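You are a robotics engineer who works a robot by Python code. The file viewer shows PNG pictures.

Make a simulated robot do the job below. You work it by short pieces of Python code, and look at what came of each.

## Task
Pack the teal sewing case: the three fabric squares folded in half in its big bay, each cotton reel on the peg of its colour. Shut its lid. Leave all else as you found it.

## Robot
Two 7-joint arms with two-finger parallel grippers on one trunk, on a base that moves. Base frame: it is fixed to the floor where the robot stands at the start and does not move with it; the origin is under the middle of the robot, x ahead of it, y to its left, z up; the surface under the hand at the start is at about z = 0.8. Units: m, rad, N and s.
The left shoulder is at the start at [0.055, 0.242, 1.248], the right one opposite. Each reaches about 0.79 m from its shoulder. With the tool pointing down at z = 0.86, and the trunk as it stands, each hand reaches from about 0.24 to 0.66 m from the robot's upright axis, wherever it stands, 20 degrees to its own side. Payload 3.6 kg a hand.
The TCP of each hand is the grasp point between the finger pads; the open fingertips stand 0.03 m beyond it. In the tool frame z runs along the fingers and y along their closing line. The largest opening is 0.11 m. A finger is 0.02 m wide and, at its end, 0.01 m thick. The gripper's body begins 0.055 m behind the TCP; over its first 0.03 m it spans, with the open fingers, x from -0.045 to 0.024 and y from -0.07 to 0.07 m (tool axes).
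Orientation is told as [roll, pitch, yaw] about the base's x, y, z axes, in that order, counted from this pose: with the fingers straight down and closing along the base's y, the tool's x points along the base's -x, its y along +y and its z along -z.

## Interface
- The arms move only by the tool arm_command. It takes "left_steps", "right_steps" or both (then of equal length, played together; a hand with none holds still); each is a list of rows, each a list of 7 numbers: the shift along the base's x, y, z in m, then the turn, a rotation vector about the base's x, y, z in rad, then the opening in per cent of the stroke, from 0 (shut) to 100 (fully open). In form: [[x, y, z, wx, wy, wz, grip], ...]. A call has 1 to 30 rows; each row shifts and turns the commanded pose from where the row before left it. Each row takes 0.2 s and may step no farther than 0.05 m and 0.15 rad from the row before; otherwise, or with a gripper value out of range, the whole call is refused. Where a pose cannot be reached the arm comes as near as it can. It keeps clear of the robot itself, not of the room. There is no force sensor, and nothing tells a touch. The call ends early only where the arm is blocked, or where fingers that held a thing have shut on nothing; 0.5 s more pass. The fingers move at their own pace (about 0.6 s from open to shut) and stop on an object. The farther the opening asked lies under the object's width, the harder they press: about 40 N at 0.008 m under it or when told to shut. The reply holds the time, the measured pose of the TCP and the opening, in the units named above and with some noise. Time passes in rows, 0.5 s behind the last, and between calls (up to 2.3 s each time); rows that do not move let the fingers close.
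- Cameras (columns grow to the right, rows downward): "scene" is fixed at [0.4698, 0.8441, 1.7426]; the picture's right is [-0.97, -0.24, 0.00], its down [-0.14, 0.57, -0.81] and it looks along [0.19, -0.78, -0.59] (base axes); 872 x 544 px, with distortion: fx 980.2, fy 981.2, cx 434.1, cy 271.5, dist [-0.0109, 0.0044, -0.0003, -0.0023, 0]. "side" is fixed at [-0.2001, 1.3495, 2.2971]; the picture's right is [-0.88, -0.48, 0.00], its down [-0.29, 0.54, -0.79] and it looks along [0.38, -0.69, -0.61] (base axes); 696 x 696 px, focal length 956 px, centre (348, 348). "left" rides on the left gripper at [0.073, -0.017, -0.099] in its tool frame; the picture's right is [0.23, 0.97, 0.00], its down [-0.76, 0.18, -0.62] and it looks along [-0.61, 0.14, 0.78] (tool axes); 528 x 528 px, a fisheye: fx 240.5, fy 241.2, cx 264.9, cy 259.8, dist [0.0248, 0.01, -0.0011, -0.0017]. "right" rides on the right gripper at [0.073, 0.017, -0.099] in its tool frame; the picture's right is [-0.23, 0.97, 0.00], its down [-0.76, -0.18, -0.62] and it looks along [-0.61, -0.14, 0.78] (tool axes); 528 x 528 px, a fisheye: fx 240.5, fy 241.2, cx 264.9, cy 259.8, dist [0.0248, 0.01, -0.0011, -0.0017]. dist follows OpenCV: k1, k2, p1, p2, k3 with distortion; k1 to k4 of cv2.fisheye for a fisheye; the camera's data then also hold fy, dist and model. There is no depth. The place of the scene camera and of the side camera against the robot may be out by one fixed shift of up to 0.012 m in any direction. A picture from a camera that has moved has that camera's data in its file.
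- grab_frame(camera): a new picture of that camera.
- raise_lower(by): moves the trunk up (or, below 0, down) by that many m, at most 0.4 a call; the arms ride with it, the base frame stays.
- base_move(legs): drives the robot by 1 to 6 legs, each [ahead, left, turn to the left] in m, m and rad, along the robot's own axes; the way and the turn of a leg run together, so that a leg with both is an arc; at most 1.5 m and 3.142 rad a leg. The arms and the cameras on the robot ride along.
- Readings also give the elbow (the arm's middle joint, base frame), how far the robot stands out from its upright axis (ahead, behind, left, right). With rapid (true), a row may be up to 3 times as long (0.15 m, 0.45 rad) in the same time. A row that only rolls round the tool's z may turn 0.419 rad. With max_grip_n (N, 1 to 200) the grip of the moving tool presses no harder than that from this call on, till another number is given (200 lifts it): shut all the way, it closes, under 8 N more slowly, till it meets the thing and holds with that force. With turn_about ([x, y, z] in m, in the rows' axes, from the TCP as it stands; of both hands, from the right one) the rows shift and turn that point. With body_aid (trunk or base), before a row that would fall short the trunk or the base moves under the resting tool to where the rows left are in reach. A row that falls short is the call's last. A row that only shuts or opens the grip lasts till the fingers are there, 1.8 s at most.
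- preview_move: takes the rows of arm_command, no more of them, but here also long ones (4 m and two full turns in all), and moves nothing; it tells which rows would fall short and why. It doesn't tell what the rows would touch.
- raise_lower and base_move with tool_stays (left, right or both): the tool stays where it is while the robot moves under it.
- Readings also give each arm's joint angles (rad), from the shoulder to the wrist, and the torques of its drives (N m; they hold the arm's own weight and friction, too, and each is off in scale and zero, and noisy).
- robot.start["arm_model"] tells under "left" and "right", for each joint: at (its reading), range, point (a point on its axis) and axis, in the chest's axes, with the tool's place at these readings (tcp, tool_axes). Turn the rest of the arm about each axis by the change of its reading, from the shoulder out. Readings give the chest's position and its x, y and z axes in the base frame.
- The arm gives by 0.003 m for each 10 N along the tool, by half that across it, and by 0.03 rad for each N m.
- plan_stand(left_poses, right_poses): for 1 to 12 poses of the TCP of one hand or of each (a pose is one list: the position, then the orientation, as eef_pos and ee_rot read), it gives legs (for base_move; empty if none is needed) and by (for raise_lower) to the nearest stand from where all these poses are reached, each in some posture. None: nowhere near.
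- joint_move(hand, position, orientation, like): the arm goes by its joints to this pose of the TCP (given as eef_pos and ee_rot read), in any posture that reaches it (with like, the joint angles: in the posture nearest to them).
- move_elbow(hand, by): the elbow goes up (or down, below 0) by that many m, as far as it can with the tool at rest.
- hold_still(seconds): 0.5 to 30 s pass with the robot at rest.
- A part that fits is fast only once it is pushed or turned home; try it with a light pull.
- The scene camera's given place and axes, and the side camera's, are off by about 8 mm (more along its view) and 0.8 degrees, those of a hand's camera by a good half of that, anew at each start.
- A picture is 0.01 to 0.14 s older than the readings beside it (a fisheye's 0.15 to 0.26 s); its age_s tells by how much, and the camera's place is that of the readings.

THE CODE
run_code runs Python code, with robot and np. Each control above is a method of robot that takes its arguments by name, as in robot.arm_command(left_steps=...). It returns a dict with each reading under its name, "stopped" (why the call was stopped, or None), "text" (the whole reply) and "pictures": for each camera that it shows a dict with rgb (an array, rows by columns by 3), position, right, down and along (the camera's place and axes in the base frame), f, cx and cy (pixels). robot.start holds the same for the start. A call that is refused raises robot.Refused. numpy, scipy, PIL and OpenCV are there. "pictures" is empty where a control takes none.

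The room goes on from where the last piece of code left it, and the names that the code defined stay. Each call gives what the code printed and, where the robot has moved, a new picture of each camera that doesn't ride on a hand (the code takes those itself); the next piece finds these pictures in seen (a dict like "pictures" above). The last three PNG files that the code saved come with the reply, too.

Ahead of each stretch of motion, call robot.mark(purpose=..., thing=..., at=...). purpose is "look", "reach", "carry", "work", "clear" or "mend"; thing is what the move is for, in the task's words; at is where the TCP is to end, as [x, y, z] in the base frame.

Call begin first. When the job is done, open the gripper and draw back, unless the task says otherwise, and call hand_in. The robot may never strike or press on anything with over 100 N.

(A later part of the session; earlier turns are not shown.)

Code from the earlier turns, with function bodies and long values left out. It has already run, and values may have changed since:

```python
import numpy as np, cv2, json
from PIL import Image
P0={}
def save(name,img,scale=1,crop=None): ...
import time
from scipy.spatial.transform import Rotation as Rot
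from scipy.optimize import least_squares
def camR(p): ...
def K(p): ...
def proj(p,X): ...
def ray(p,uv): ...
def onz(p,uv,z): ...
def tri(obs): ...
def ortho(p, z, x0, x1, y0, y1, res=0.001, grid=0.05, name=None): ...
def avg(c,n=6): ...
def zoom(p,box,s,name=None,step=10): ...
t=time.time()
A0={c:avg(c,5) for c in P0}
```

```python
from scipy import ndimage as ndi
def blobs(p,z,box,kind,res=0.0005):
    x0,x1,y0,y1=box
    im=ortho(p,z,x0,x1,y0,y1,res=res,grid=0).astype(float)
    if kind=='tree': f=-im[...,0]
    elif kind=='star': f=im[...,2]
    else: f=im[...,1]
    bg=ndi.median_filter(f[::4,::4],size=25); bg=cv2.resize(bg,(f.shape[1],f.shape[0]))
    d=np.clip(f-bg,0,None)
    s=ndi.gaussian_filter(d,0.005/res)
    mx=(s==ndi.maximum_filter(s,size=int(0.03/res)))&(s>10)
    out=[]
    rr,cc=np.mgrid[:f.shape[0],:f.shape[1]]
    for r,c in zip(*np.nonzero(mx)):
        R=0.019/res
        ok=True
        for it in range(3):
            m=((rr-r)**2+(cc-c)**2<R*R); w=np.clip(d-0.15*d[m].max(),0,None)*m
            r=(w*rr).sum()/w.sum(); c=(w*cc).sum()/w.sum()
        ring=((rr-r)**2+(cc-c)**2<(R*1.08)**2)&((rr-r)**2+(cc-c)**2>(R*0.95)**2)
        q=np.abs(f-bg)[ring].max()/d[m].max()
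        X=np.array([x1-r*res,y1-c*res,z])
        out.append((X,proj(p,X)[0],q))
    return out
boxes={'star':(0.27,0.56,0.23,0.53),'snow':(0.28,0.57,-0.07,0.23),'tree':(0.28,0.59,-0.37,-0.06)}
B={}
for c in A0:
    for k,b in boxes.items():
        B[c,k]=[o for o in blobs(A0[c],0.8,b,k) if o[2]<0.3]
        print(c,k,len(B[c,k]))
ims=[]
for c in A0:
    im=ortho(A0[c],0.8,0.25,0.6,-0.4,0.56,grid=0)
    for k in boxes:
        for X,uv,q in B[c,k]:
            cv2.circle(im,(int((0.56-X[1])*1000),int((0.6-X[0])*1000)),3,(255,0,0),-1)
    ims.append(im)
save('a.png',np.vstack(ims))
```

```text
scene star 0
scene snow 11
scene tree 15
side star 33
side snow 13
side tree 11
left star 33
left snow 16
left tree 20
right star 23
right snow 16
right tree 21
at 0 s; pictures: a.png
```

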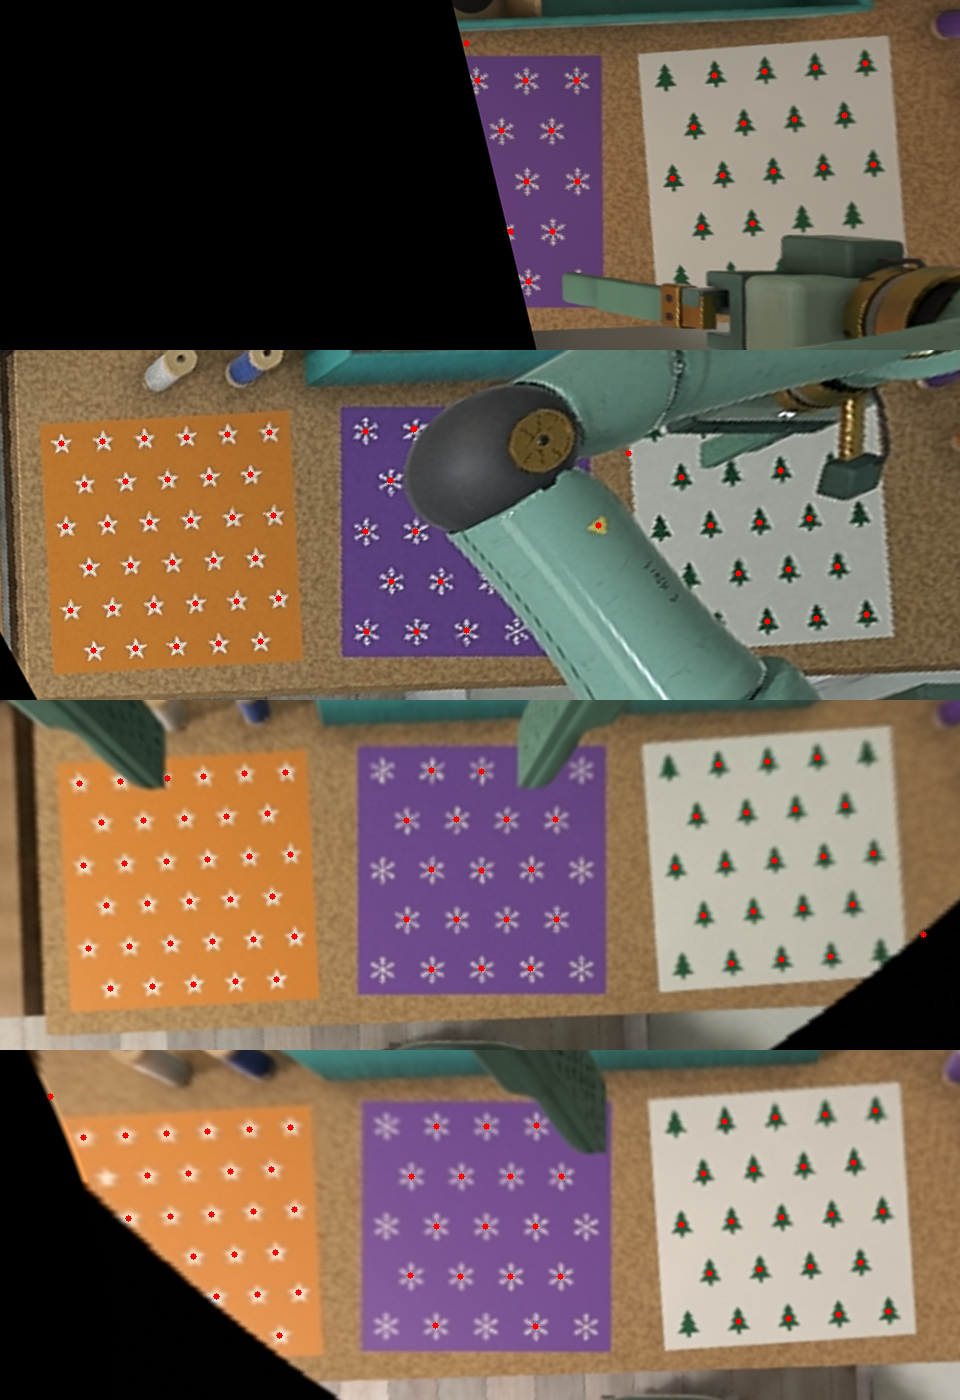

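```python
def darkspot(p,uv,R=3.0,s=8):
    u,v=uv
    g=p['rgb'].astype(np.float32).mean(2)
    for it in range(4):
        xs=np.arange(-R,R+1e-6,1/s);X,Y=np.meshgrid(u+xs,v+xs)
        w=cv2.remap(g,X.astype(np.float32),Y.astype(np.float32),cv2.INTER_CUBIC)
        m=(X-u)**2+(Y-v)**2<=R*R
        hi=np.percentile(w[m],70);lo=w[m].min()
        ww=np.clip(lo+0.7*(hi-lo)-w,0,None)*m
        u=(ww*X).sum()/ww.sum();v=(ww*Y).sum()/ww.sum()
    return np.array([u,v])
holes={
 'scene':{'yellow':(454.8,281.2),'black':(511.9,265.2),'pink':(521,298.3),'purple':(556.7,278.8),'orange':(599.8,271.4)},
 'side':{'green':(210.7,516.6),'blue':(252.4,533),'white':(231.2,563.5),'red':(141.3,555.5),'yellow':(344.3,338.3),'orange':(434.8,346.6)},
 'left':{'blue':(295.5,264.7),'white':(332.6,268.7),'green':(284.2,295.5),'purple':(21.5,213),'black':(25.5,235.5),'pink':(41.5,231)},
 'right':{'purple':(196.5,266.5),'black':(201.5,289.7),'pink':(229.5,277),'blue':(485.5,213.5),'white':(507.5,208),'green':(477,246.5)}}
H={}
for c in holes:
    for k,uv in holes[c].items():
        H[c,k]=darkspot(A0[c],uv,R=3 if c in('scene','side') else 2.5); print(c,k,H[c,k]-uv)
def corr(p,d):
    # d: 3 shift + 3 rot in camera axes
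    q=dict(p);R=camR(p)
    u,_,vt=np.linalg.svd(R);R=u@vt
    q['position']=np.array(p['position'])+R.T@d[:3]
    Rn=Rot.from_rotvec(d[3:]).as_matrix().T@R
    q['right'],q['down'],q['along']=Rn
    return q
def lattice(k):
    n=6 if k=='star' else 5
    pts=[]
    for i in range(n):
        a=0.5-(i+0.5)/n
        if i%2==0: bs=[(j+0.5)/n-0.5 for j in range(n)]
        else: bs=[(j+1)/n-0.5 for j in range(n-1)]
        pts+=[(a,b) for b in bs]
    return np.array(pts)
def fabpts(k,f,z):
    L=lattice(k)*f[3];c,s=np.cos(f[2]),np.sin(f[2])
    return np.c_[f[0]+c*L[:,0]-s*L[:,1],f[1]+s*L[:,0]+c*L[:,1],np.full(len(L),z)]
F0={'star':[0.419,0.372,0.04,0.25],'snow':[0.427,0.076,0,0.25],'tree':[0.436,-0.218,0.07,0.25]}
off={'scene':(0,0.0),'side':(-0.01,0.018),'left':(0,0),'right':(0,0)}
obs=[]
for (c,k),bl in B.items():
    pts=fabpts(k,F0[k],0.8)
    if not bl: continue
    o=np.array(off[c],float)
    for it in range(2):
        ds=[]
        for X,uv,q in bl:
            d=X[:2]-o-pts[:,:2];i=np.argmin((d**2).sum(1));ds.append(d[i])
        o=o+np.median(ds,0)
    n=0
    for X,uv,q in bl:
        d=X[:2]-o-pts[:,:2];i=np.argmin((d**2).sum(1))
        if np.linalg.norm(d[i])<0.004: obs.append((c,k,i,uv));n+=1
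    print(c,k,o,n)
cams=['scene','side','left','right'];cols=['yellow','black','pink','purple','orange','green','blue','white','red']
R0={}
for k in cols:
    c=[c for c in cams if (c,k) in H][0];R0[k]=onz(A0[c],H[c,k],0.84)[:2]
def unpack(x):
    D={c:x[6*i:6*i+6] for i,c in enumerate(cams)}
    z,h,sz=x[24:27]
    F={k:np.r_[x[27+3*i:30+3*i],sz] for i,k in enumerate(F0)}
    Rr={k:np.r_[x[36+2*i:38+2*i],z+h] for i,k in enumerate(cols)}
    return D,z,h,F,Rr
def res(x):
    D,z,h,F,Rr=unpack(x);C={c:corr(A0[c],D[c]) for c in cams};r=[]
    FP={k:fabpts(k,F[k],z+0.001) for k in F}
    for c,k,i,uv in obs: r+=list((proj(C[c],FP[k][i])[0]-uv)/0.25)
    for (c,k),uv in H.items(): r+=list((proj(C[c],Rr[k])[0]-uv)/0.3)
    for c in cams:
        s=(0.008,0.008) if c in('scene','side') else (0.003,0.005)
        r+=list(D[c][:3]/s[0])+list(D[c][3:]/s[1])
    return np.array(r)
x0=np.r_[np.zeros(24),0.8,0.04,0.25,np.concatenate([F0[k][:3] for k in F0]),np.concatenate([R0[k] for k in cols])]
sol=least_squares(res,x0,loss='soft_l1',x_scale=0.01)
D,zt,hr,F,Rr=unpack(sol.x)
print('rms',np.sqrt(np.mean(sol.fun**2)));print(D,zt,hr,F,Rr,sep='\n')
cov=np.linalg.inv(sol.jac.T@sol.jac);print(np.sqrt(np.diag(cov))[24:38])
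print(sol.fun[2*len(obs):2*len(obs)+2*len(H)].reshape(-1,2).round(1).tolist())
```

```text
scene yellow [-0.0315  0.132 ]
scene black [-0.0447  0.0292]
scene pink [0.0094 0.1116]
scene purple [0.1436 0.0888]
scene orange [0.0286 0.0996]
side green [-0.081   0.1118]
side blue [-0.1412  0.1371]
side white [-0.4499  0.0716]
side red [-0.3938  0.1214]
side yellow [-0.4851 -0.0137]
side orange [-0.7222  0.0159]
left blue [-0.0294  0.6949]
left white [0.7193 1.3231]
left green [-0.0552  1.5171]
left purple [-0.9125  0.4218]
left black [-2.2124  1.3328]
left pink [-1.3726  0.736 ]
right purple [-0.2663 -0.2358]
right black [-0.3409  1.2305]
right pink [-0.176  -0.1945]
right blue [0.5164 0.0081]
right white [ 0.1355 -0.3705]
right green [ 0.3441 -0.6346]
scene snow [-0.0078  0.0071] 9
scene tree [-0.0075  0.0054] 15
side star [-0.0111  0.0171] 33
side snow [-0.0084  0.018 ] 11
side tree [-0.0078  0.0181] 11
left star [ 0.0003 -0.0002] 32
left snow [0.0034 0.0025] 16
left tree [0.0035 0.0034] 19
right star [-0.0045 -0.0037] 22
right snow [-0.003  -0.0019] 16
right tree [-0.0039 -0.0037] 21
rms 0.5491717196035755
{'scene': array([-0.0034,  0.    ,  0.0036,  0.0034, -0.0015,  0.0061]), 'side': array([-0.0033, -0.0008,  0.0005,  0.0051,  0.0022,  0.0013]), 'left': array([ 0.0019, -0.002 , -0.0055,  0.0007, -0.0007,  0.0006]), 'right': array([-0.0002,  0.0016,  0.0029,  0.001 ,  0.0067, -0.0007])}
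0.7958084265400632
0.03905429913122383
{'star': array([0.4158, 0.3753, 0.0537, 0.2522]), 'snow': array([0.4266, 0.0777, 0.0018, 0.2522]), 'tree': array([ 0.4358, -0.22  ,  0.0706,  0.2522])}
{'yellow': array([ 0.7365, -0.3515,  0.8349]), 'black': array([ 0.6578, -0.4146,  0.8349]), 'pink': array([ 0.6292, -0.3323,  0.8349]), 'purple': array([ 0.5833, -0.3942,  0.8349]), 'orange': array([ 0.5201, -0.429 ,  0.8349]), 'green': array([0.6854, 0.309 , 0.8349]), 'blue': array([0.5869, 0.3052, 0.8349]), 'white': array([0.581 , 0.3903, 0.8349]), 'red': array([0.7469, 0.4577, 0.8349])}
[0.0043 0.0004 0.0011 0.0032 0.0025 0.0029 0.0032 0.0023 0.003  0.0034
 0.0027 0.003  0.0042 0.0034]
[[-0.1, 0.1], [-0.1, -0.5], [-0.1, -0.2], [-0.3, -0.1], [-0.2, 0.0], [0.0, 0.1], [0.0, -0.3], [0.5, 0.1], [0.0, -0.0], [0.1, -0.1], [0.4, 0.1], [0.4, -0.0], [0.1, 0.5], [0.2, -0.0], [-0.9, -0.3], [2.0, -2.1], [-0.0, -0.3], [0.4, -0.2], [0.1, 0.2], [0.1, -0.1], [-0.2, -0.0], [0.1, 0.3], [-0.4, 0.1]]
at 0 s; pictures: none, as the robot has not moved
```

```python
C0={c:corr(A0[c],D[c]) for c in cams}
zoom(A0['scene'],(220,170,560,544),3.2,'a.png')
zoom(A0['side'],(150,265,380,535),4.5,'b.png')
zoom(A0['left'],(40,180,400,370),4,'c.png');
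```

```text
at 0 s; pictures: a.png, b.png, c.png
```

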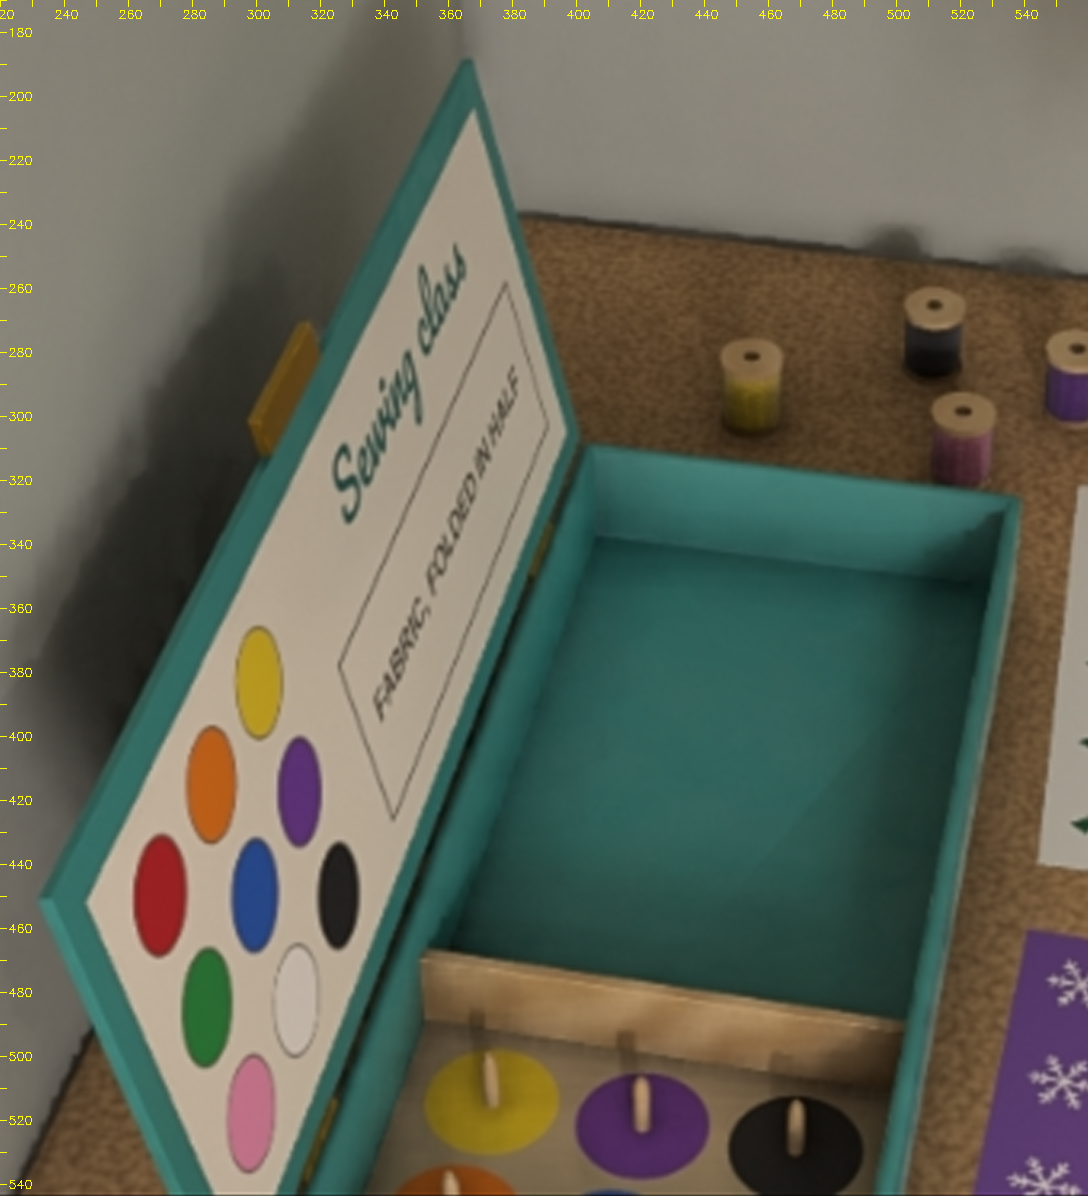

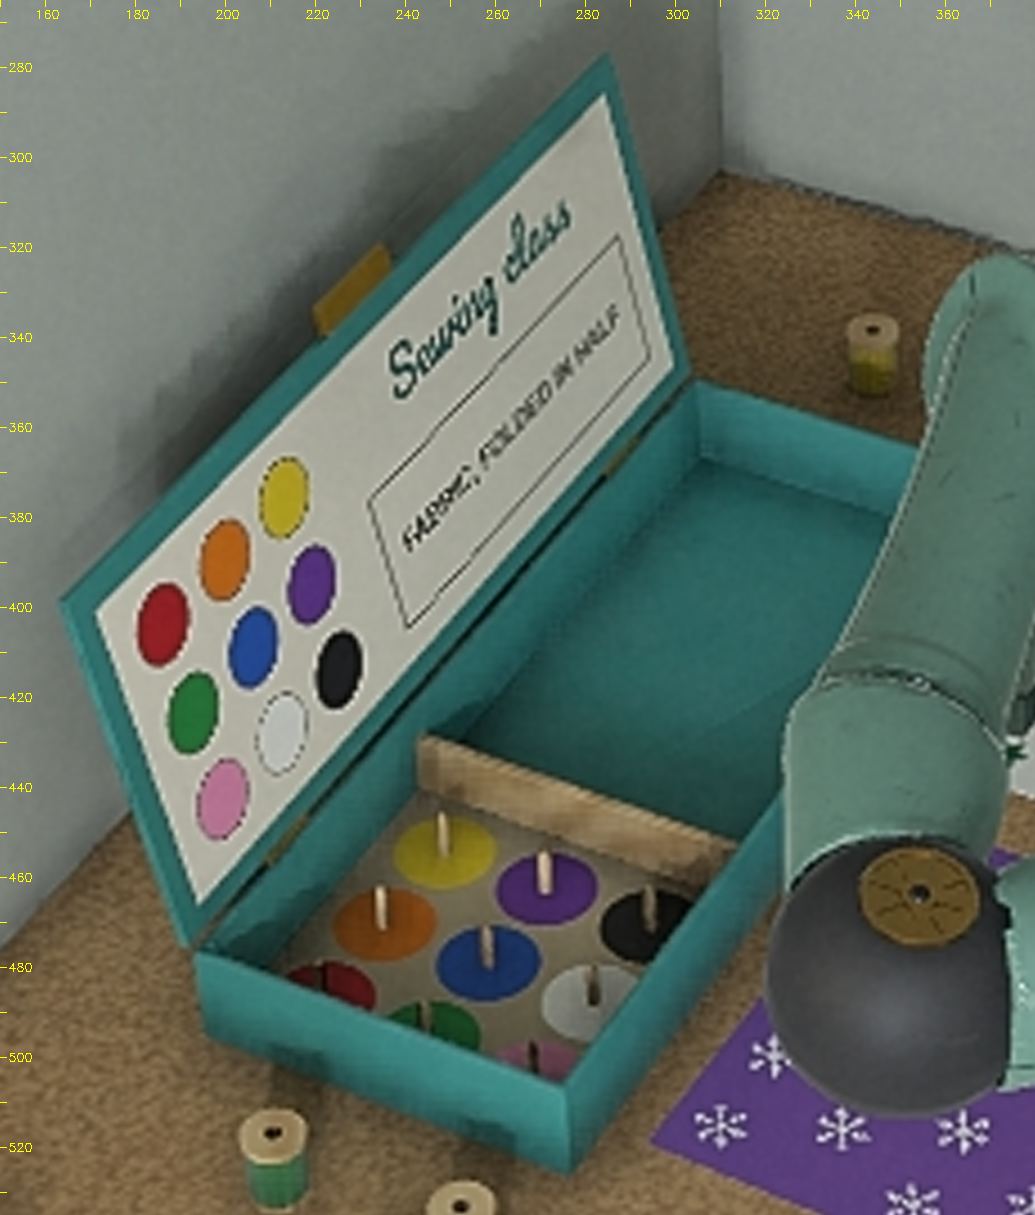

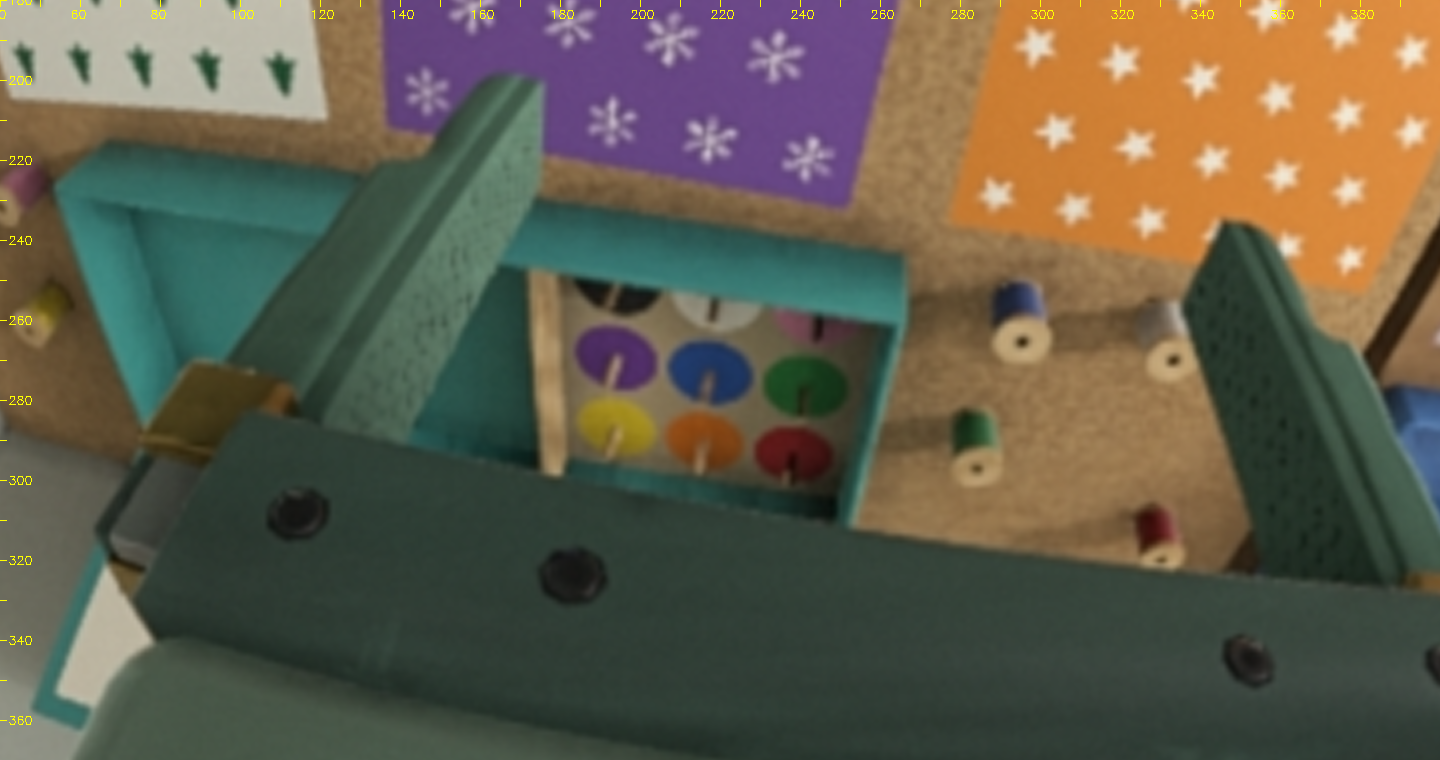

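```python
def zp(ox,oy,s): return lambda x,y: np.array([ox+x/s,oy+y/s])
a=zp(220,170,3.2);b=zp(150,265,4.5);l=zp(40,180,4)
S,Sd,L,Rc=C0['scene'],C0['side'],C0['left'],C0['right']
print('front right top',tri([(S,a(1020,497)),(L,l(56,187)),(Rc,(259.7,262))]))
print('front left top',tri([(Sd,b(566,1088)),(L,l(905,322)),(Rc,(472,217.5))]))
print('front left bottom',tri([(Sd,b(571,1174)),(L,l(908,256)),(Rc,(460,205))]))
print('back right top',tri([(S,a(586,443)),(Sd,b(692,378))]))
print('lid label top right',tri([(S,a(475,108)),(Sd,b(604,92)),(L,l(55,692))]))
print('lid label top left',tri([(S,a(86,902)),(Sd,b(96,614))]))
print('lid label bottom right',tri([(S,a(567,433)),(Sd,b(674,369))]))
print('lid top right',tri([(S,a(471,59)),(Sd,b(609,54)),(L,l(33,709))]))
print('lid top left',tri([(S,a(41,902)),(Sd,b(60,601))]))
print('handle',tri([(S,a(305,322)),(Sd,b(385,243))]),tri([(S,a(249,422)),(Sd,b(313,311))]))
print('divider back top',tri([(S,a(424,955)),(Sd,b(420,737)),]))
s2=zp(300,440,5.5);d2=zp(125,410,6)
print('yellow disc',tri([(S,s2(405,409)),(Sd,d2(743,267)),(L,l(616,426))]))
print('purple disc',tri([(S,s2(664,450)),(Sd,d2(879,314)),(L,l(616,359))]))
print('blue disc',tri([(Sd,d2(801,413)),(L,l(710,372))]))
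print('orange disc',tri([(Sd,d2(664,362)),(L,l(704,441))]))
print('yellow tip',tri([(S,s2(400,324)),(Sd,d2(739,213)),(L,l(609,461))]))
print('purple tip',tri([(S,s2(662,364)),(Sd,d2(876,265)),(L,l(608,388))]))
print('back left top',onz(Sd,b(196,951),0.856))
print('floor corners',onz(S,a(594,535),0.801),onz(Sd,b(701,458),0.801))
print('table', [onz(Sd,u,zt) for u in [(310,303),(529,364),(64,573)]], onz(Rc,(101,159),zt),onz(L,(442,147),zt))
R0m=np.diag([-1.,1,-1])
def Rtool(rot): return Rot.from_euler('xyz',rot).as_matrix()@R0m
def fingers(pos,rot,gap):
    R=Rtool(rot);segs=[]
    for s in (-1,1):
        y=s*gap/2
        q=[(-.01,y,-0.04),(-.01,y,0.03),(.01,y,0.03),(.01,y,-0.04)]
        segs+=[(q[i],q[i+1]) for i in range(3)]
        segs+=[((.01,y,0.03),(.01,y+s*0.01,0.03))]
    return [(pos+R@np.array(u),pos+R@np.array(v)) for u,v in segs]
def draw(p,segs,box,s,name=None,col=(255,0,0),im=None):
    if im is None: im=zoom(p,box,s)
    for u,v in segs:
        pts=proj(p,np.linspace(u,v,10));pts=((pts-box[:2])*s*16).astype(np.int32)
        cv2.polylines(im,[pts],False,col,1,cv2.LINE_AA,4)
    if name: save(name,im)
    return im
st=robot.start
for h,n in (('left','a.png'),('right','b.png')):
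    sg=fingers(np.array(st[h+'_eef_pos']),st[h+'_ee_rot'],0.11)
    im=draw(A0[h],sg,(80,170,440,340),4)
    draw(C0[h],sg,(80,170,440,340),4,n,(255,255,0),im)
sg=fingers(np.array(st['left_eef_pos']),st['left_ee_rot'],0.11)+fingers(np.array(st['right_eef_pos']),st['right_ee_rot'],0.11)
draw(S,sg,(670,130,800,530),3,'c.png');
```

```text
front right top (array([ 0.5909, -0.2524,  0.8519]), [[-0.1, 0.4], [-0.3, 0.0], [0.0, 0.0]])
front left top (array([0.5748, 0.2372, 0.8534]), [[-0.8, -0.1], [-1.0, 0.2], [0.4, -1.1]])
front left bottom (array([0.5722, 0.2399, 0.8005]), [[-0.4, -0.2], [-0.2, 0.3], [0.0, -0.7]])
back right top (array([ 0.7892, -0.2417,  0.8557]), [[0.0, 0.1], [0.0, -0.1]])
lid label top right (array([ 0.8306, -0.2312,  1.0365]), [[-0.2, -0.2], [0.1, 0.2], [-0.1, 0.0]])
lid label top left (array([0.8167, 0.2291, 1.0309]), [[-0.1, 0.4], [0.1, -0.2]])
lid label bottom right (array([ 0.7957, -0.2341,  0.8654]), [[0.0, 0.5], [0.0, -0.3]])
lid top right (array([ 0.8355, -0.2446,  1.0513]), [[-0.0, 0.3], [-0.1, 0.1], [-0.3, 0.1]])
lid top left (array([0.8214, 0.2466, 1.0488]), [[0.1, -0.5], [-0.1, 0.2]])
handle (array([ 0.8359, -0.0361,  1.0613]), [[0.0, 0.0], [-0.0, -0.0]]) (array([0.834 , 0.0282, 1.0631]), [[0.0, 0.3], [0.0, -0.2]])
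divider back top (array([0.7748, 0.053 , 0.8326]), [[0.0, -0.0], [-0.0, 0.0]])
yellow disc (array([0.7376, 0.0911, 0.8015]), [[0.0, -0.2], [-0.1, 0.0], [0.1, -0.1]])
purple disc (array([0.6787, 0.0898, 0.8032]), [[0.0, -0.6], [-0.1, 0.1], [0.1, -0.2]])
blue disc (array([0.6765, 0.1458, 0.8027]), [[0.0, 0.1], [-0.0, 0.1]])
orange disc (array([0.7347, 0.1479, 0.8032]), [[-0.0, -0.1], [0.0, -0.1]])
yellow tip (array([0.7363, 0.0933, 0.832 ]), [[0.4, -0.1], [-0.3, -0.1], [0.0, -0.2]])
purple tip (array([0.6782, 0.0902, 0.8296]), [[0.4, 0.8], [-0.1, -0.2], [-0.2, 0.1]])
back left top [0.7696 0.2476 0.856 ]
floor corners [ 0.787  -0.2428  0.801 ] [ 0.785  -0.2415  0.801 ]
table [array([ 0.92  , -0.4938,  0.7958]), array([ 0.2995, -0.5248,  0.7958]), array([0.8779, 0.541 , 0.7958])] [ 0.3007 -0.5146  0.7958] [0.2604 0.5221 0.7958]
at 0 s; pictures: a.png, b.png, c.png
```

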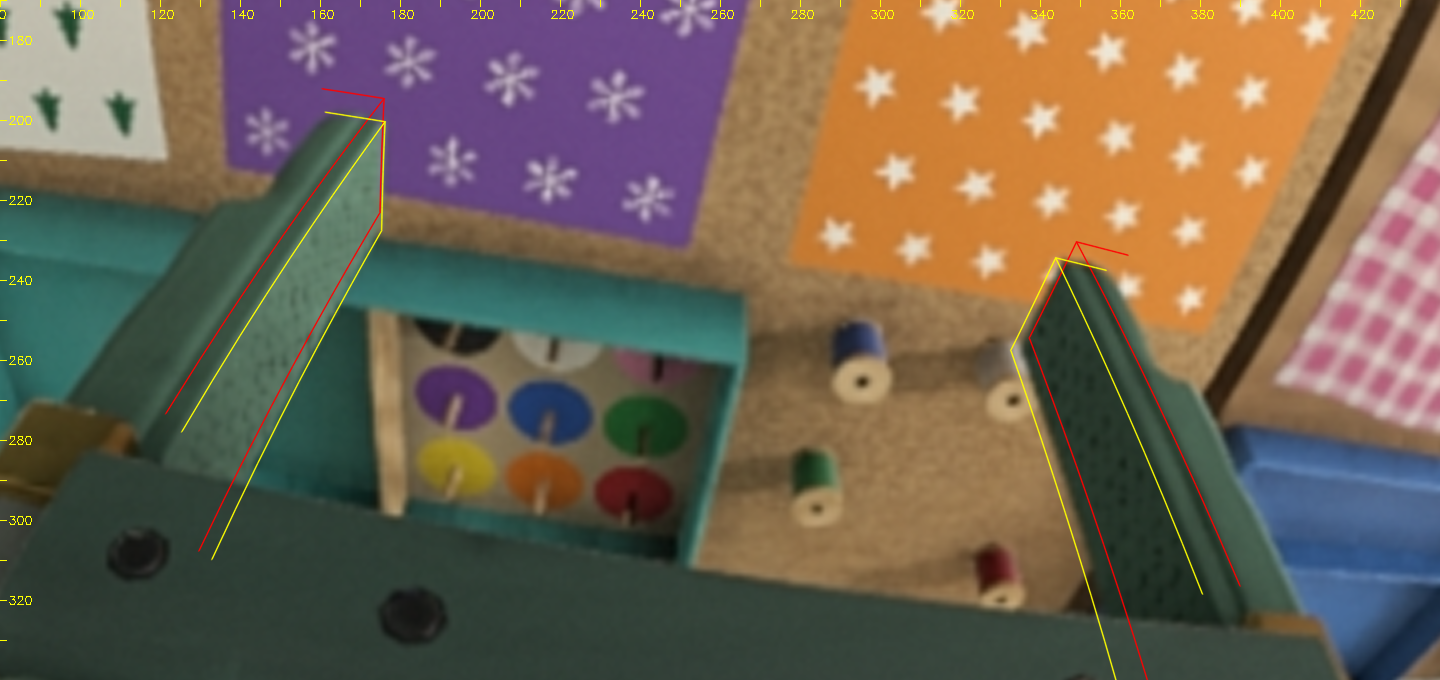

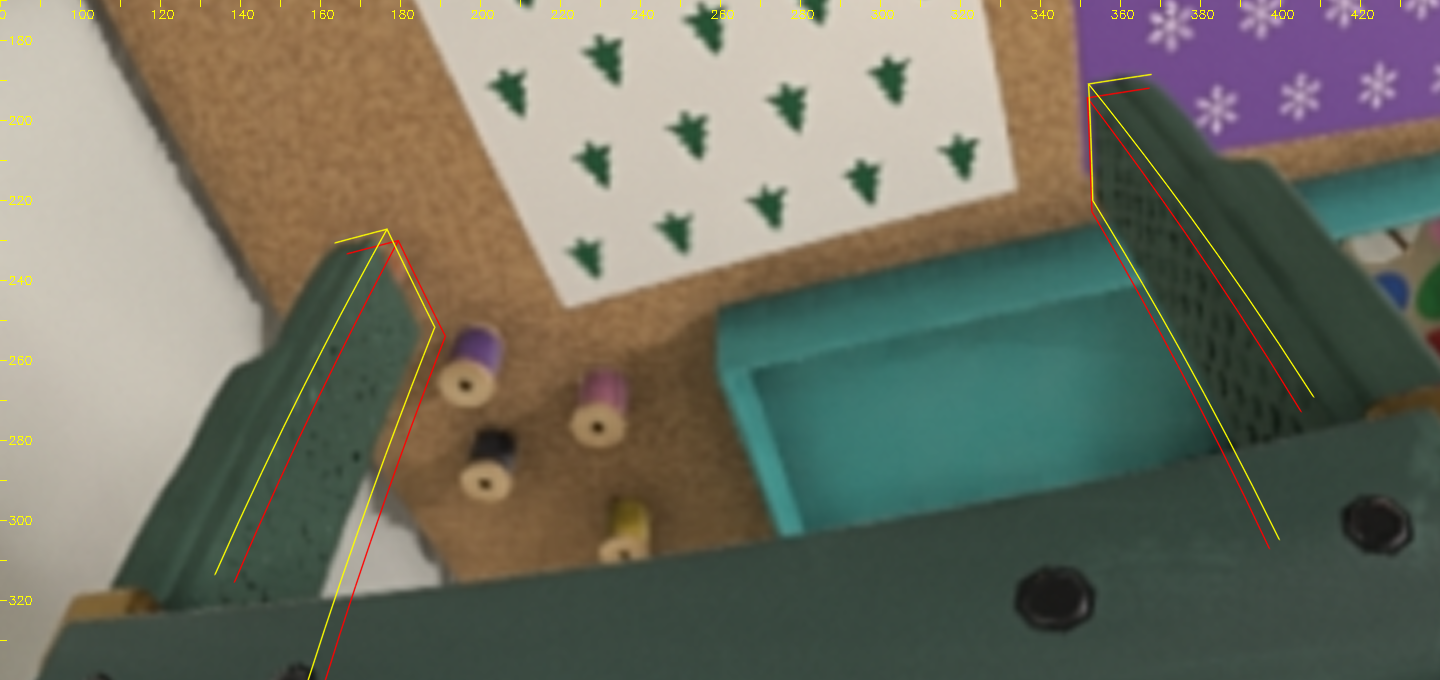

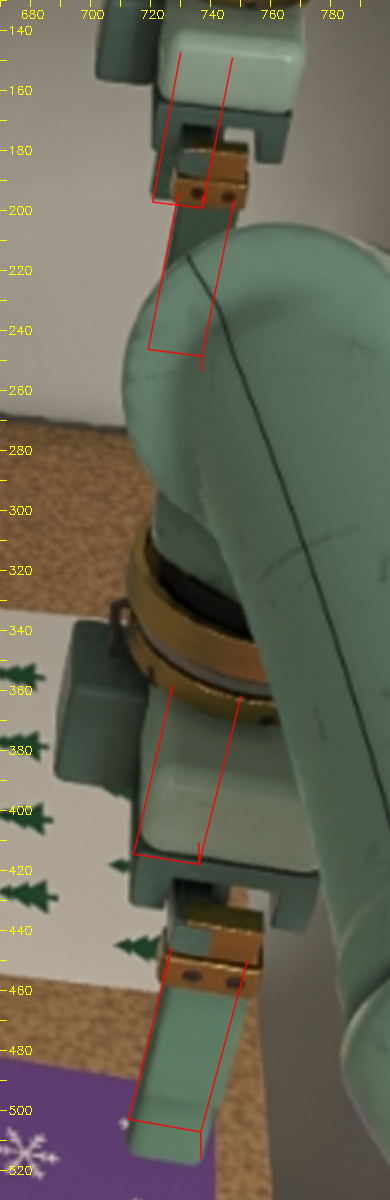

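```python
zoom(A0['side'],(400,150,696,696),2.2,'a.png',step=20)
zoom(A0['right'],(100,0,400,180),4,'b.png')
zoom(A0['scene'],(330,0,872,330),2.5,'c.png',step=20)
# room corner (vertical line)
def hline(p,uv):
    d=ray(p,uv);return np.array(p['position'][:2]),d[:2]/np.linalg.norm(d[:2])
o1,d1=hline(S,(362,150));o2,d2_=hline(Sd,(309.5,280))
t=np.linalg.solve(np.c_[d1,-d2_],o2-o1);print('corner',o1+t[0]*d1)
```

```text
corner [ 0.9289 -0.5093]
at 0 s; pictures: a.png, b.png, c.png
```

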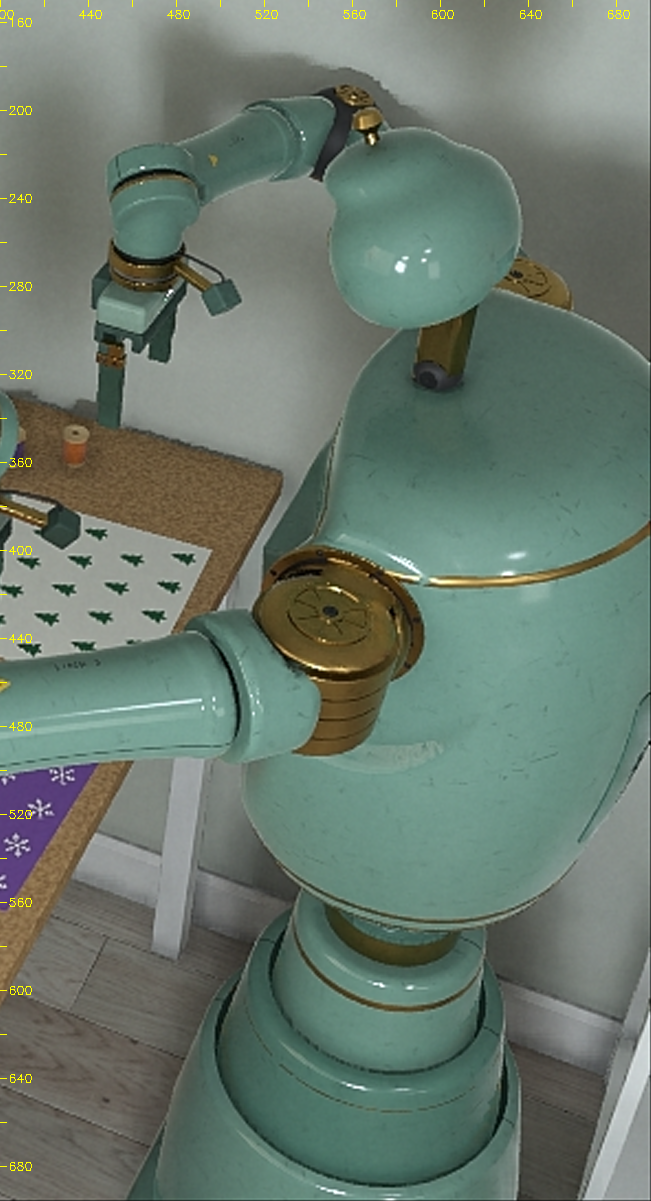

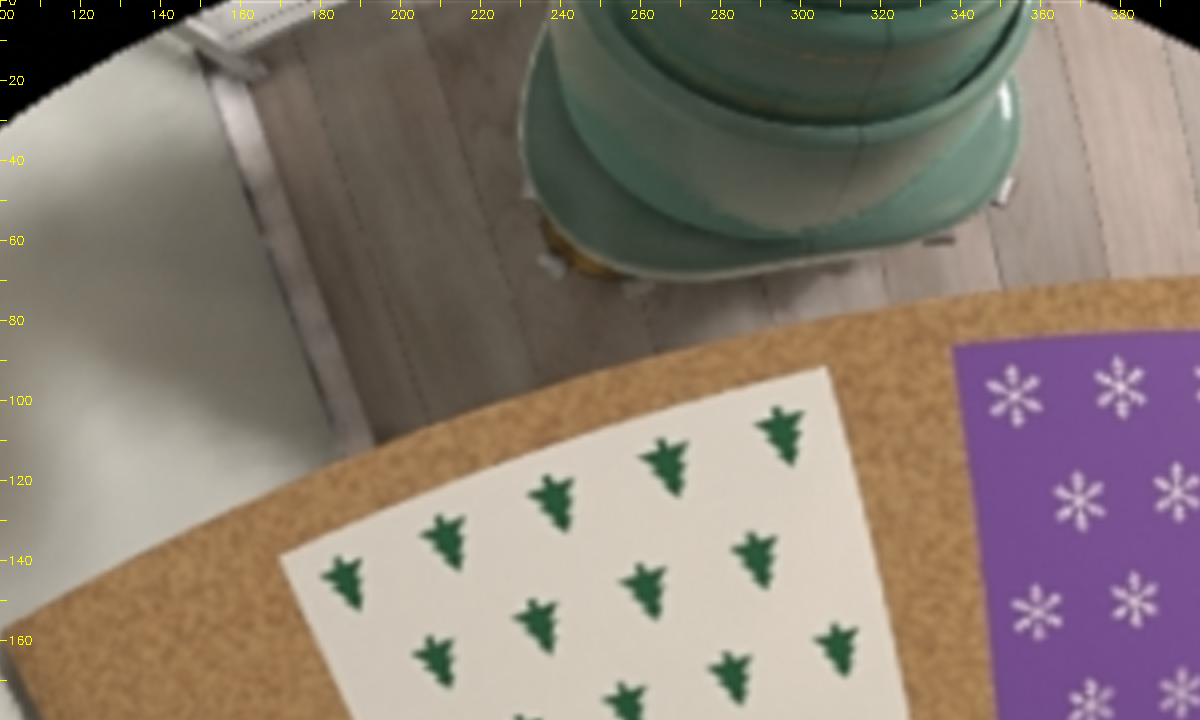

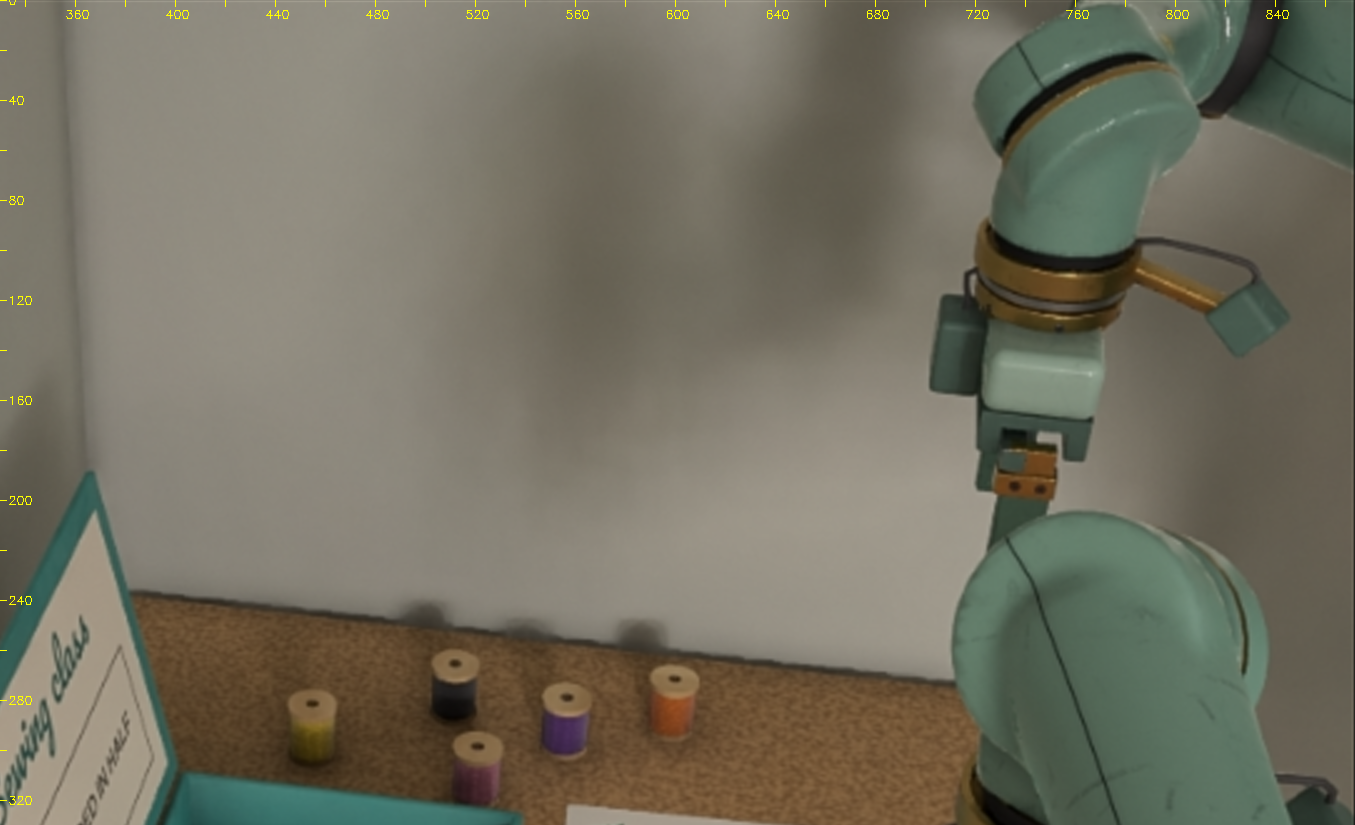

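```python
AM=robot.start['arm_model']
def fk(h,q,full=False):
    m=AM[h];R=np.eye(3);t=np.zeros(3);pts=[];axs=[]
    for i in range(7):
        a=np.array(m['axis'][i]);a=a/np.linalg.norm(a);p=np.array(m['point'][i])
        pts.append(R@p+t);axs.append(R@a)
        th=q[i]-m['at'][i]
        Kx=np.array([[0,-a[2],a[1]],[a[2],0,-a[0]],[-a[1],a[0],0]])
        Ri=np.eye(3)+np.sin(th)*Kx+(1-np.cos(th))*Kx@Kx
        t=t+R@(p-Ri@p);R=R@Ri
    P=R@np.array(m['tcp'])+t;Rt=R@np.array(m['tool_axes']).T
    return (P,Rt,np.array(pts),np.array(axs)) if full else (P,Rt)
for h in ('left','right'):
    P,Rt=fk(h,st[h+'_joint angles']);Rch=np.array(st['chest axes']).T
    print(Rch@P+st['chest position'],st[h+'_eef_pos'],Rch@Rt)
for x in [0.64,0.66,0.68,0.70,0.72,0.74,0.76,0.78,0.8,0.84,0.88]:
    r=robot.preview_move(left_steps=[[x-0.3677,0.056,0.86-1.117,0,0,0,50]])
    print(x,r['text'][:260])
for yaw in [-1.57,1.57]:
    print(yaw,robot.preview_move(left_steps=[[0.06,0.0,-0.287,0,0,yaw,50]])['text'][:400])
    print(yaw,robot.preview_move(right_steps=[[0.06,0.16,-0.3,0,0,yaw,50]])['text'][:400])
```

```text
[0.3675 0.1861 1.117 ] [0.3677, 0.186, 1.117] [[-1.      0.0009  0.0043]
 [ 0.001   1.     -0.0045]
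 [-0.0043 -0.0046 -1.    ]]
[ 0.3674 -0.1901  1.1326] [0.3673, -0.19, 1.1319] [[-1.      0.0108 -0.0008]
 [ 0.0108  1.     -0.0018]
 [ 0.0007 -0.0018 -1.    ]]
0.64 left hand would fall short: row 1 (row 1: joint 7 at its end (1 is at the shoulder); short by 0.059 m and 0.0 rad; the last pose is in reach with the trunk moved by -0.15 m; with body_aid the robot looks for a place from which the rows are in reach)
0.66 left hand would fall short: row 1 (row 1: joint 7 at its end (1 is at the shoulder); short by 0.082 m and 0.0 rad; the last pose is in reach with the trunk moved by -0.15 m; with body_aid the robot looks for a place from which the rows are in reach)
0.68 left hand would fall short: row 1 (row 1: joint 7 at its end (1 is at the shoulder); short by 0.102 m and 0.0 rad; the last pose is in reach with the trunk moved by -0.2 m; with body_aid the robot looks for a place from which the rows are in reach)
0.7 left hand would fall short: row 1 (row 1: joint 7 at its end (1 is at the shoulder); short by 0.125 m and 0.0 rad; the last pose is in reach with the trunk moved by -0.25 m; with body_aid the robot looks for a place from which the rows are in reach)
0.72 left hand would fall short: row 1 (row 1: joint 7 at its end (1 is at the shoulder); short by 0.145 m and 0.0 rad; the last pose is in reach with the trunk moved by -0.3 m; with body_aid the robot looks for a place from which the rows are in reach)
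0.74 left hand would fall short: row 1 (row 1: joint 7 at its end (1 is at the shoulder); short by 0.167 m and 0.0 rad; the last pose is in reach with the trunk moved by -0.25 m; with body_aid the robot looks for a place from which the rows are in reach)
0.76 left hand would fall short: row 1 (row 1: joint 7 at its end (1 is at the shoulder); short by 0.188 m and 0.0 rad; the last pose is in reach with the trunk moved by -0.3 m; with body_aid the robot looks for a place from which the rows are in reach)
0.78 left hand would fall short: row 1 (row 1: joint 7 at its end (1 is at the shoulder); short by 0.208 m and 0.0 rad; the last pose is in reach with the trunk moved by -0.35 m; with body_aid the robot looks for a place from which the rows are in reach)
0.8 left hand would fall short: row 1 (row 1: joint 7 at its end (1 is at the shoulder); short by 0.229 m and 0.0 rad; no clear posture reaches the last pose from here; it does with the base 0.1 m ahead and 0.0 to the left and the trunk moved by -0.3; with body_ai
0.84 left hand would fall short: row 1 (row 1: joint 7 at its end (1 is at the shoulder); short by 0.27 m and 0.0 rad; no clear posture reaches the last pose from here; it does with the base 0.2 m ahead and 0.0 to the left and the trunk moved by -0.15; with body_ai
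0.88 left hand would fall short: row 1 (row 1: joint 7 at its end (1 is at the shoulder); short by 0.311 m and 0.0 rad; no clear posture reaches the last pose from here; it does with the base 0.2 m ahead and 0.0 to the left and the trunk moved by -0.3; with body_ai
-1.57 left hand would fall short: row 1 (row 1: joint 3, 7 at its end (1 is at the shoulder); short by 0.111 m and 0.611 rad; another posture of the arm reaches the last pose; with body_aid the robot looks for a place from which the rows are in reach)
-1.57 every row is in reach
1.57 every row is in reach
1.57 right hand would fall short: row 1 (row 1: joint 3, 7 at its end (1 is at the shoulder); short by 0.094 m and 0.419 rad; another posture of the arm reaches the last pose; with body_aid the robot looks for a place from which the rows are in reach)
at 0 s; pictures: scene, side
```

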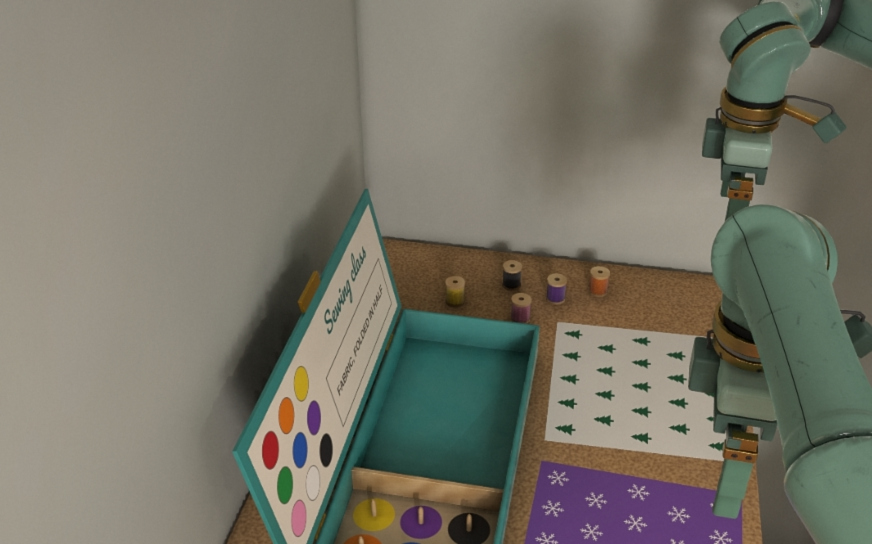

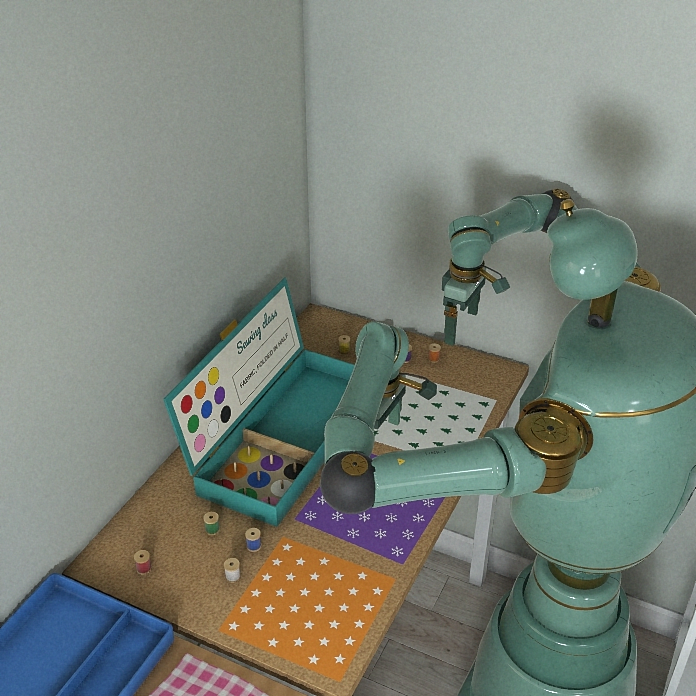

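```python
box=(460,280,696,696);im=zoom(Sd,box,3,step=20)
def ring(z,rx,ry,cx=0,cy=0):
    t=np.linspace(0,2*np.pi,25);P=np.c_[cx+rx*np.cos(t),cy+ry*np.sin(t),np.full(25,z)]
    return [(P[i],P[i+1]) for i in range(24)]
for z,rx,ry,cx in [(0.5,0.16,0.16,0),(0.7,0.1,0.1,0),(0.9,0.12,0.13,0),(1.05,0.14,0.16,0.016),(1.25,0.14,0.17,0.035)]:
    draw(Sd,ring(z,rx,ry,cx),box,3,im=im)
draw(Sd,[(np.array([0,0,0.3]),np.array([0,0,0.886])),(np.array([0,0,0.886]),np.array([0.0355+0.03,0,1.55]))],box,3,'a.png',(255,255,0),im)
LIM={h:np.array(AM[h]['range']) for h in AM}
def chest(bx,by,yaw,cz,pitch):
    R=Rot.from_euler('z',yaw).as_matrix()@Rot.from_euler('y',pitch).as_matrix()
    return np.array([bx,by,0])+Rot.from_euler('z',yaw).apply([0.366*np.sin(pitch),0,cz]),R
def ik(h,P,R,ch,q0,it=60,elb=None,wn=0.0):
    c,Rc_=ch;Pd=Rc_.T@(np.array(P)-c);Rd=Rc_.T@R;q=np.array(q0,float);lo,hi=LIM[h].T
    for i in range(it):
        p,r,pts,axs=fk(h,q,True)
        e=np.r_[Pd-p,0.3*Rot.from_matrix(Rd@r.T).as_rotvec()]
        J=np.vstack([np.cross(axs,p-pts).T,0.3*axs.T])
        act=np.ones(7)
        for _ in range(3):
            Ja=J*act;dq=Ja.T@np.linalg.solve(Ja@Ja.T+1e-4*np.eye(6),e)
            bad=((q+dq<lo+0.02)&(dq<0))|((q+dq>hi-0.02)&(dq>0))
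            if not bad.any():break
            act[bad]=0
        dq*=min(1,0.3/max(1e-9,np.abs(dq).max()));q=np.clip(q+dq,lo+0.02,hi-0.02)
        if np.linalg.norm(e)<1e-4:break
    p,r,pts,axs=fk(h,q,True)
    return q,np.linalg.norm(Pd-p)+0.3*np.linalg.norm(Rot.from_matrix(Rd@r.T).as_rotvec()),Rc_@pts[3]+c
rng=np.random.default_rng(0)
def allik(h,P,R,ch,n=40):
    out=[]
    for i in range(n):
        q0=rng.uniform(*LIM[h].T);q0[:4]=np.array(AM[h]['at'][:4])+rng.normal(0,0.4,4)
        q,e,el=ik(h,P,R,ch,q0)
        if e<1e-3: out.append((q,el))
    return out
ch=chest(0.1,0.05,0,1.1,0.14)
for P,rot in [([0.735,0.148,0.86],[0,0,0]),([0.43,0.19,0.83],[0,0,1.57]),([0.43,0.19,0.83],[0,0,-1.57]),([0.72,0.01,0.84],[0,0,1.57])]:
    print(P,rot)
    for q,el in sorted(allik('left',P,Rtool(rot),ch,20),key=lambda s:s[0][5]): print(q.round(2),el.round(2))
```

```text
[0.735, 0.148, 0.86] [0, 0, 0]
[ 1.44  0.03 -1.    0.69  1.68 -2.09  1.26] [0.48 0.28 1.03]
[ 1.61  0.08 -1.52  0.69  2.05 -1.84  1.19] [0.48 0.29 1.07]
[ 1.65  0.08 -1.64  0.69  2.15 -1.78  1.16] [0.48 0.29 1.08]
[ 1.31 -0.13 -0.4   0.69  2.62  2.31  2.66] [0.46 0.24 1.  ]
[0.43, 0.19, 0.83] [0, 0, 1.57]
[ 1.29  0.73 -1.43  2.34  1.94 -2.07 -2.44] [0.4  0.48 1.  ]
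[ 2.12  0.5  -2.32  2.34  1.77 -1.1  -2.68] [0.44 0.42 1.19]
[ 2.29  0.32 -2.51  2.34 -1.81  0.8  -0.02] [0.44 0.37 1.24]
[ 2.15  0.47 -2.35  2.34 -1.95  1.05 -0.12] [0.44 0.42 1.2 ]
[ 2.13  0.49 -2.33  2.34 -1.96  1.08 -0.13] [0.44 0.42 1.2 ]
[ 1.81  0.67 -1.99  2.34 -2.2   1.5  -0.33] [0.43 0.46 1.11]
[ 1.68  0.71 -1.85  2.34 -2.29  1.64 -0.41] [0.43 0.47 1.08]
[0.43, 0.19, 0.83] [0, 0, -1.57]
[ 1.46  0.73 -1.61  2.34  1.89 -1.89  0.64] [0.41 0.48 1.03]
[ 1.85  0.66 -2.02  2.34  1.81 -1.46  0.54] [0.43 0.46 1.12]
[ 1.87  0.65 -2.04  2.34  1.81 -1.44  0.53] [0.43 0.46 1.13]
[ 1.91  0.63 -2.09  2.34  1.8  -1.38  0.52] [0.43 0.45 1.14]
[ 2.28  0.33 -2.5   2.34  1.75 -0.82  0.4 ] [0.44 0.38 1.24]
[ 1.73  0.69 -1.9   2.34 -2.25  1.59  2.76] [0.43 0.47 1.09]
[ 1.65  0.71 -1.82  2.34 -2.31  1.68  2.71] [0.42 0.47 1.08]
[ 1.51  0.73 -1.66  2.34 -2.42  1.83  2.61] [0.42 0.48 1.04]
[0.72, 0.01, 0.84] [0, 0, 1.57]
at 0 s; pictures: a.png
```

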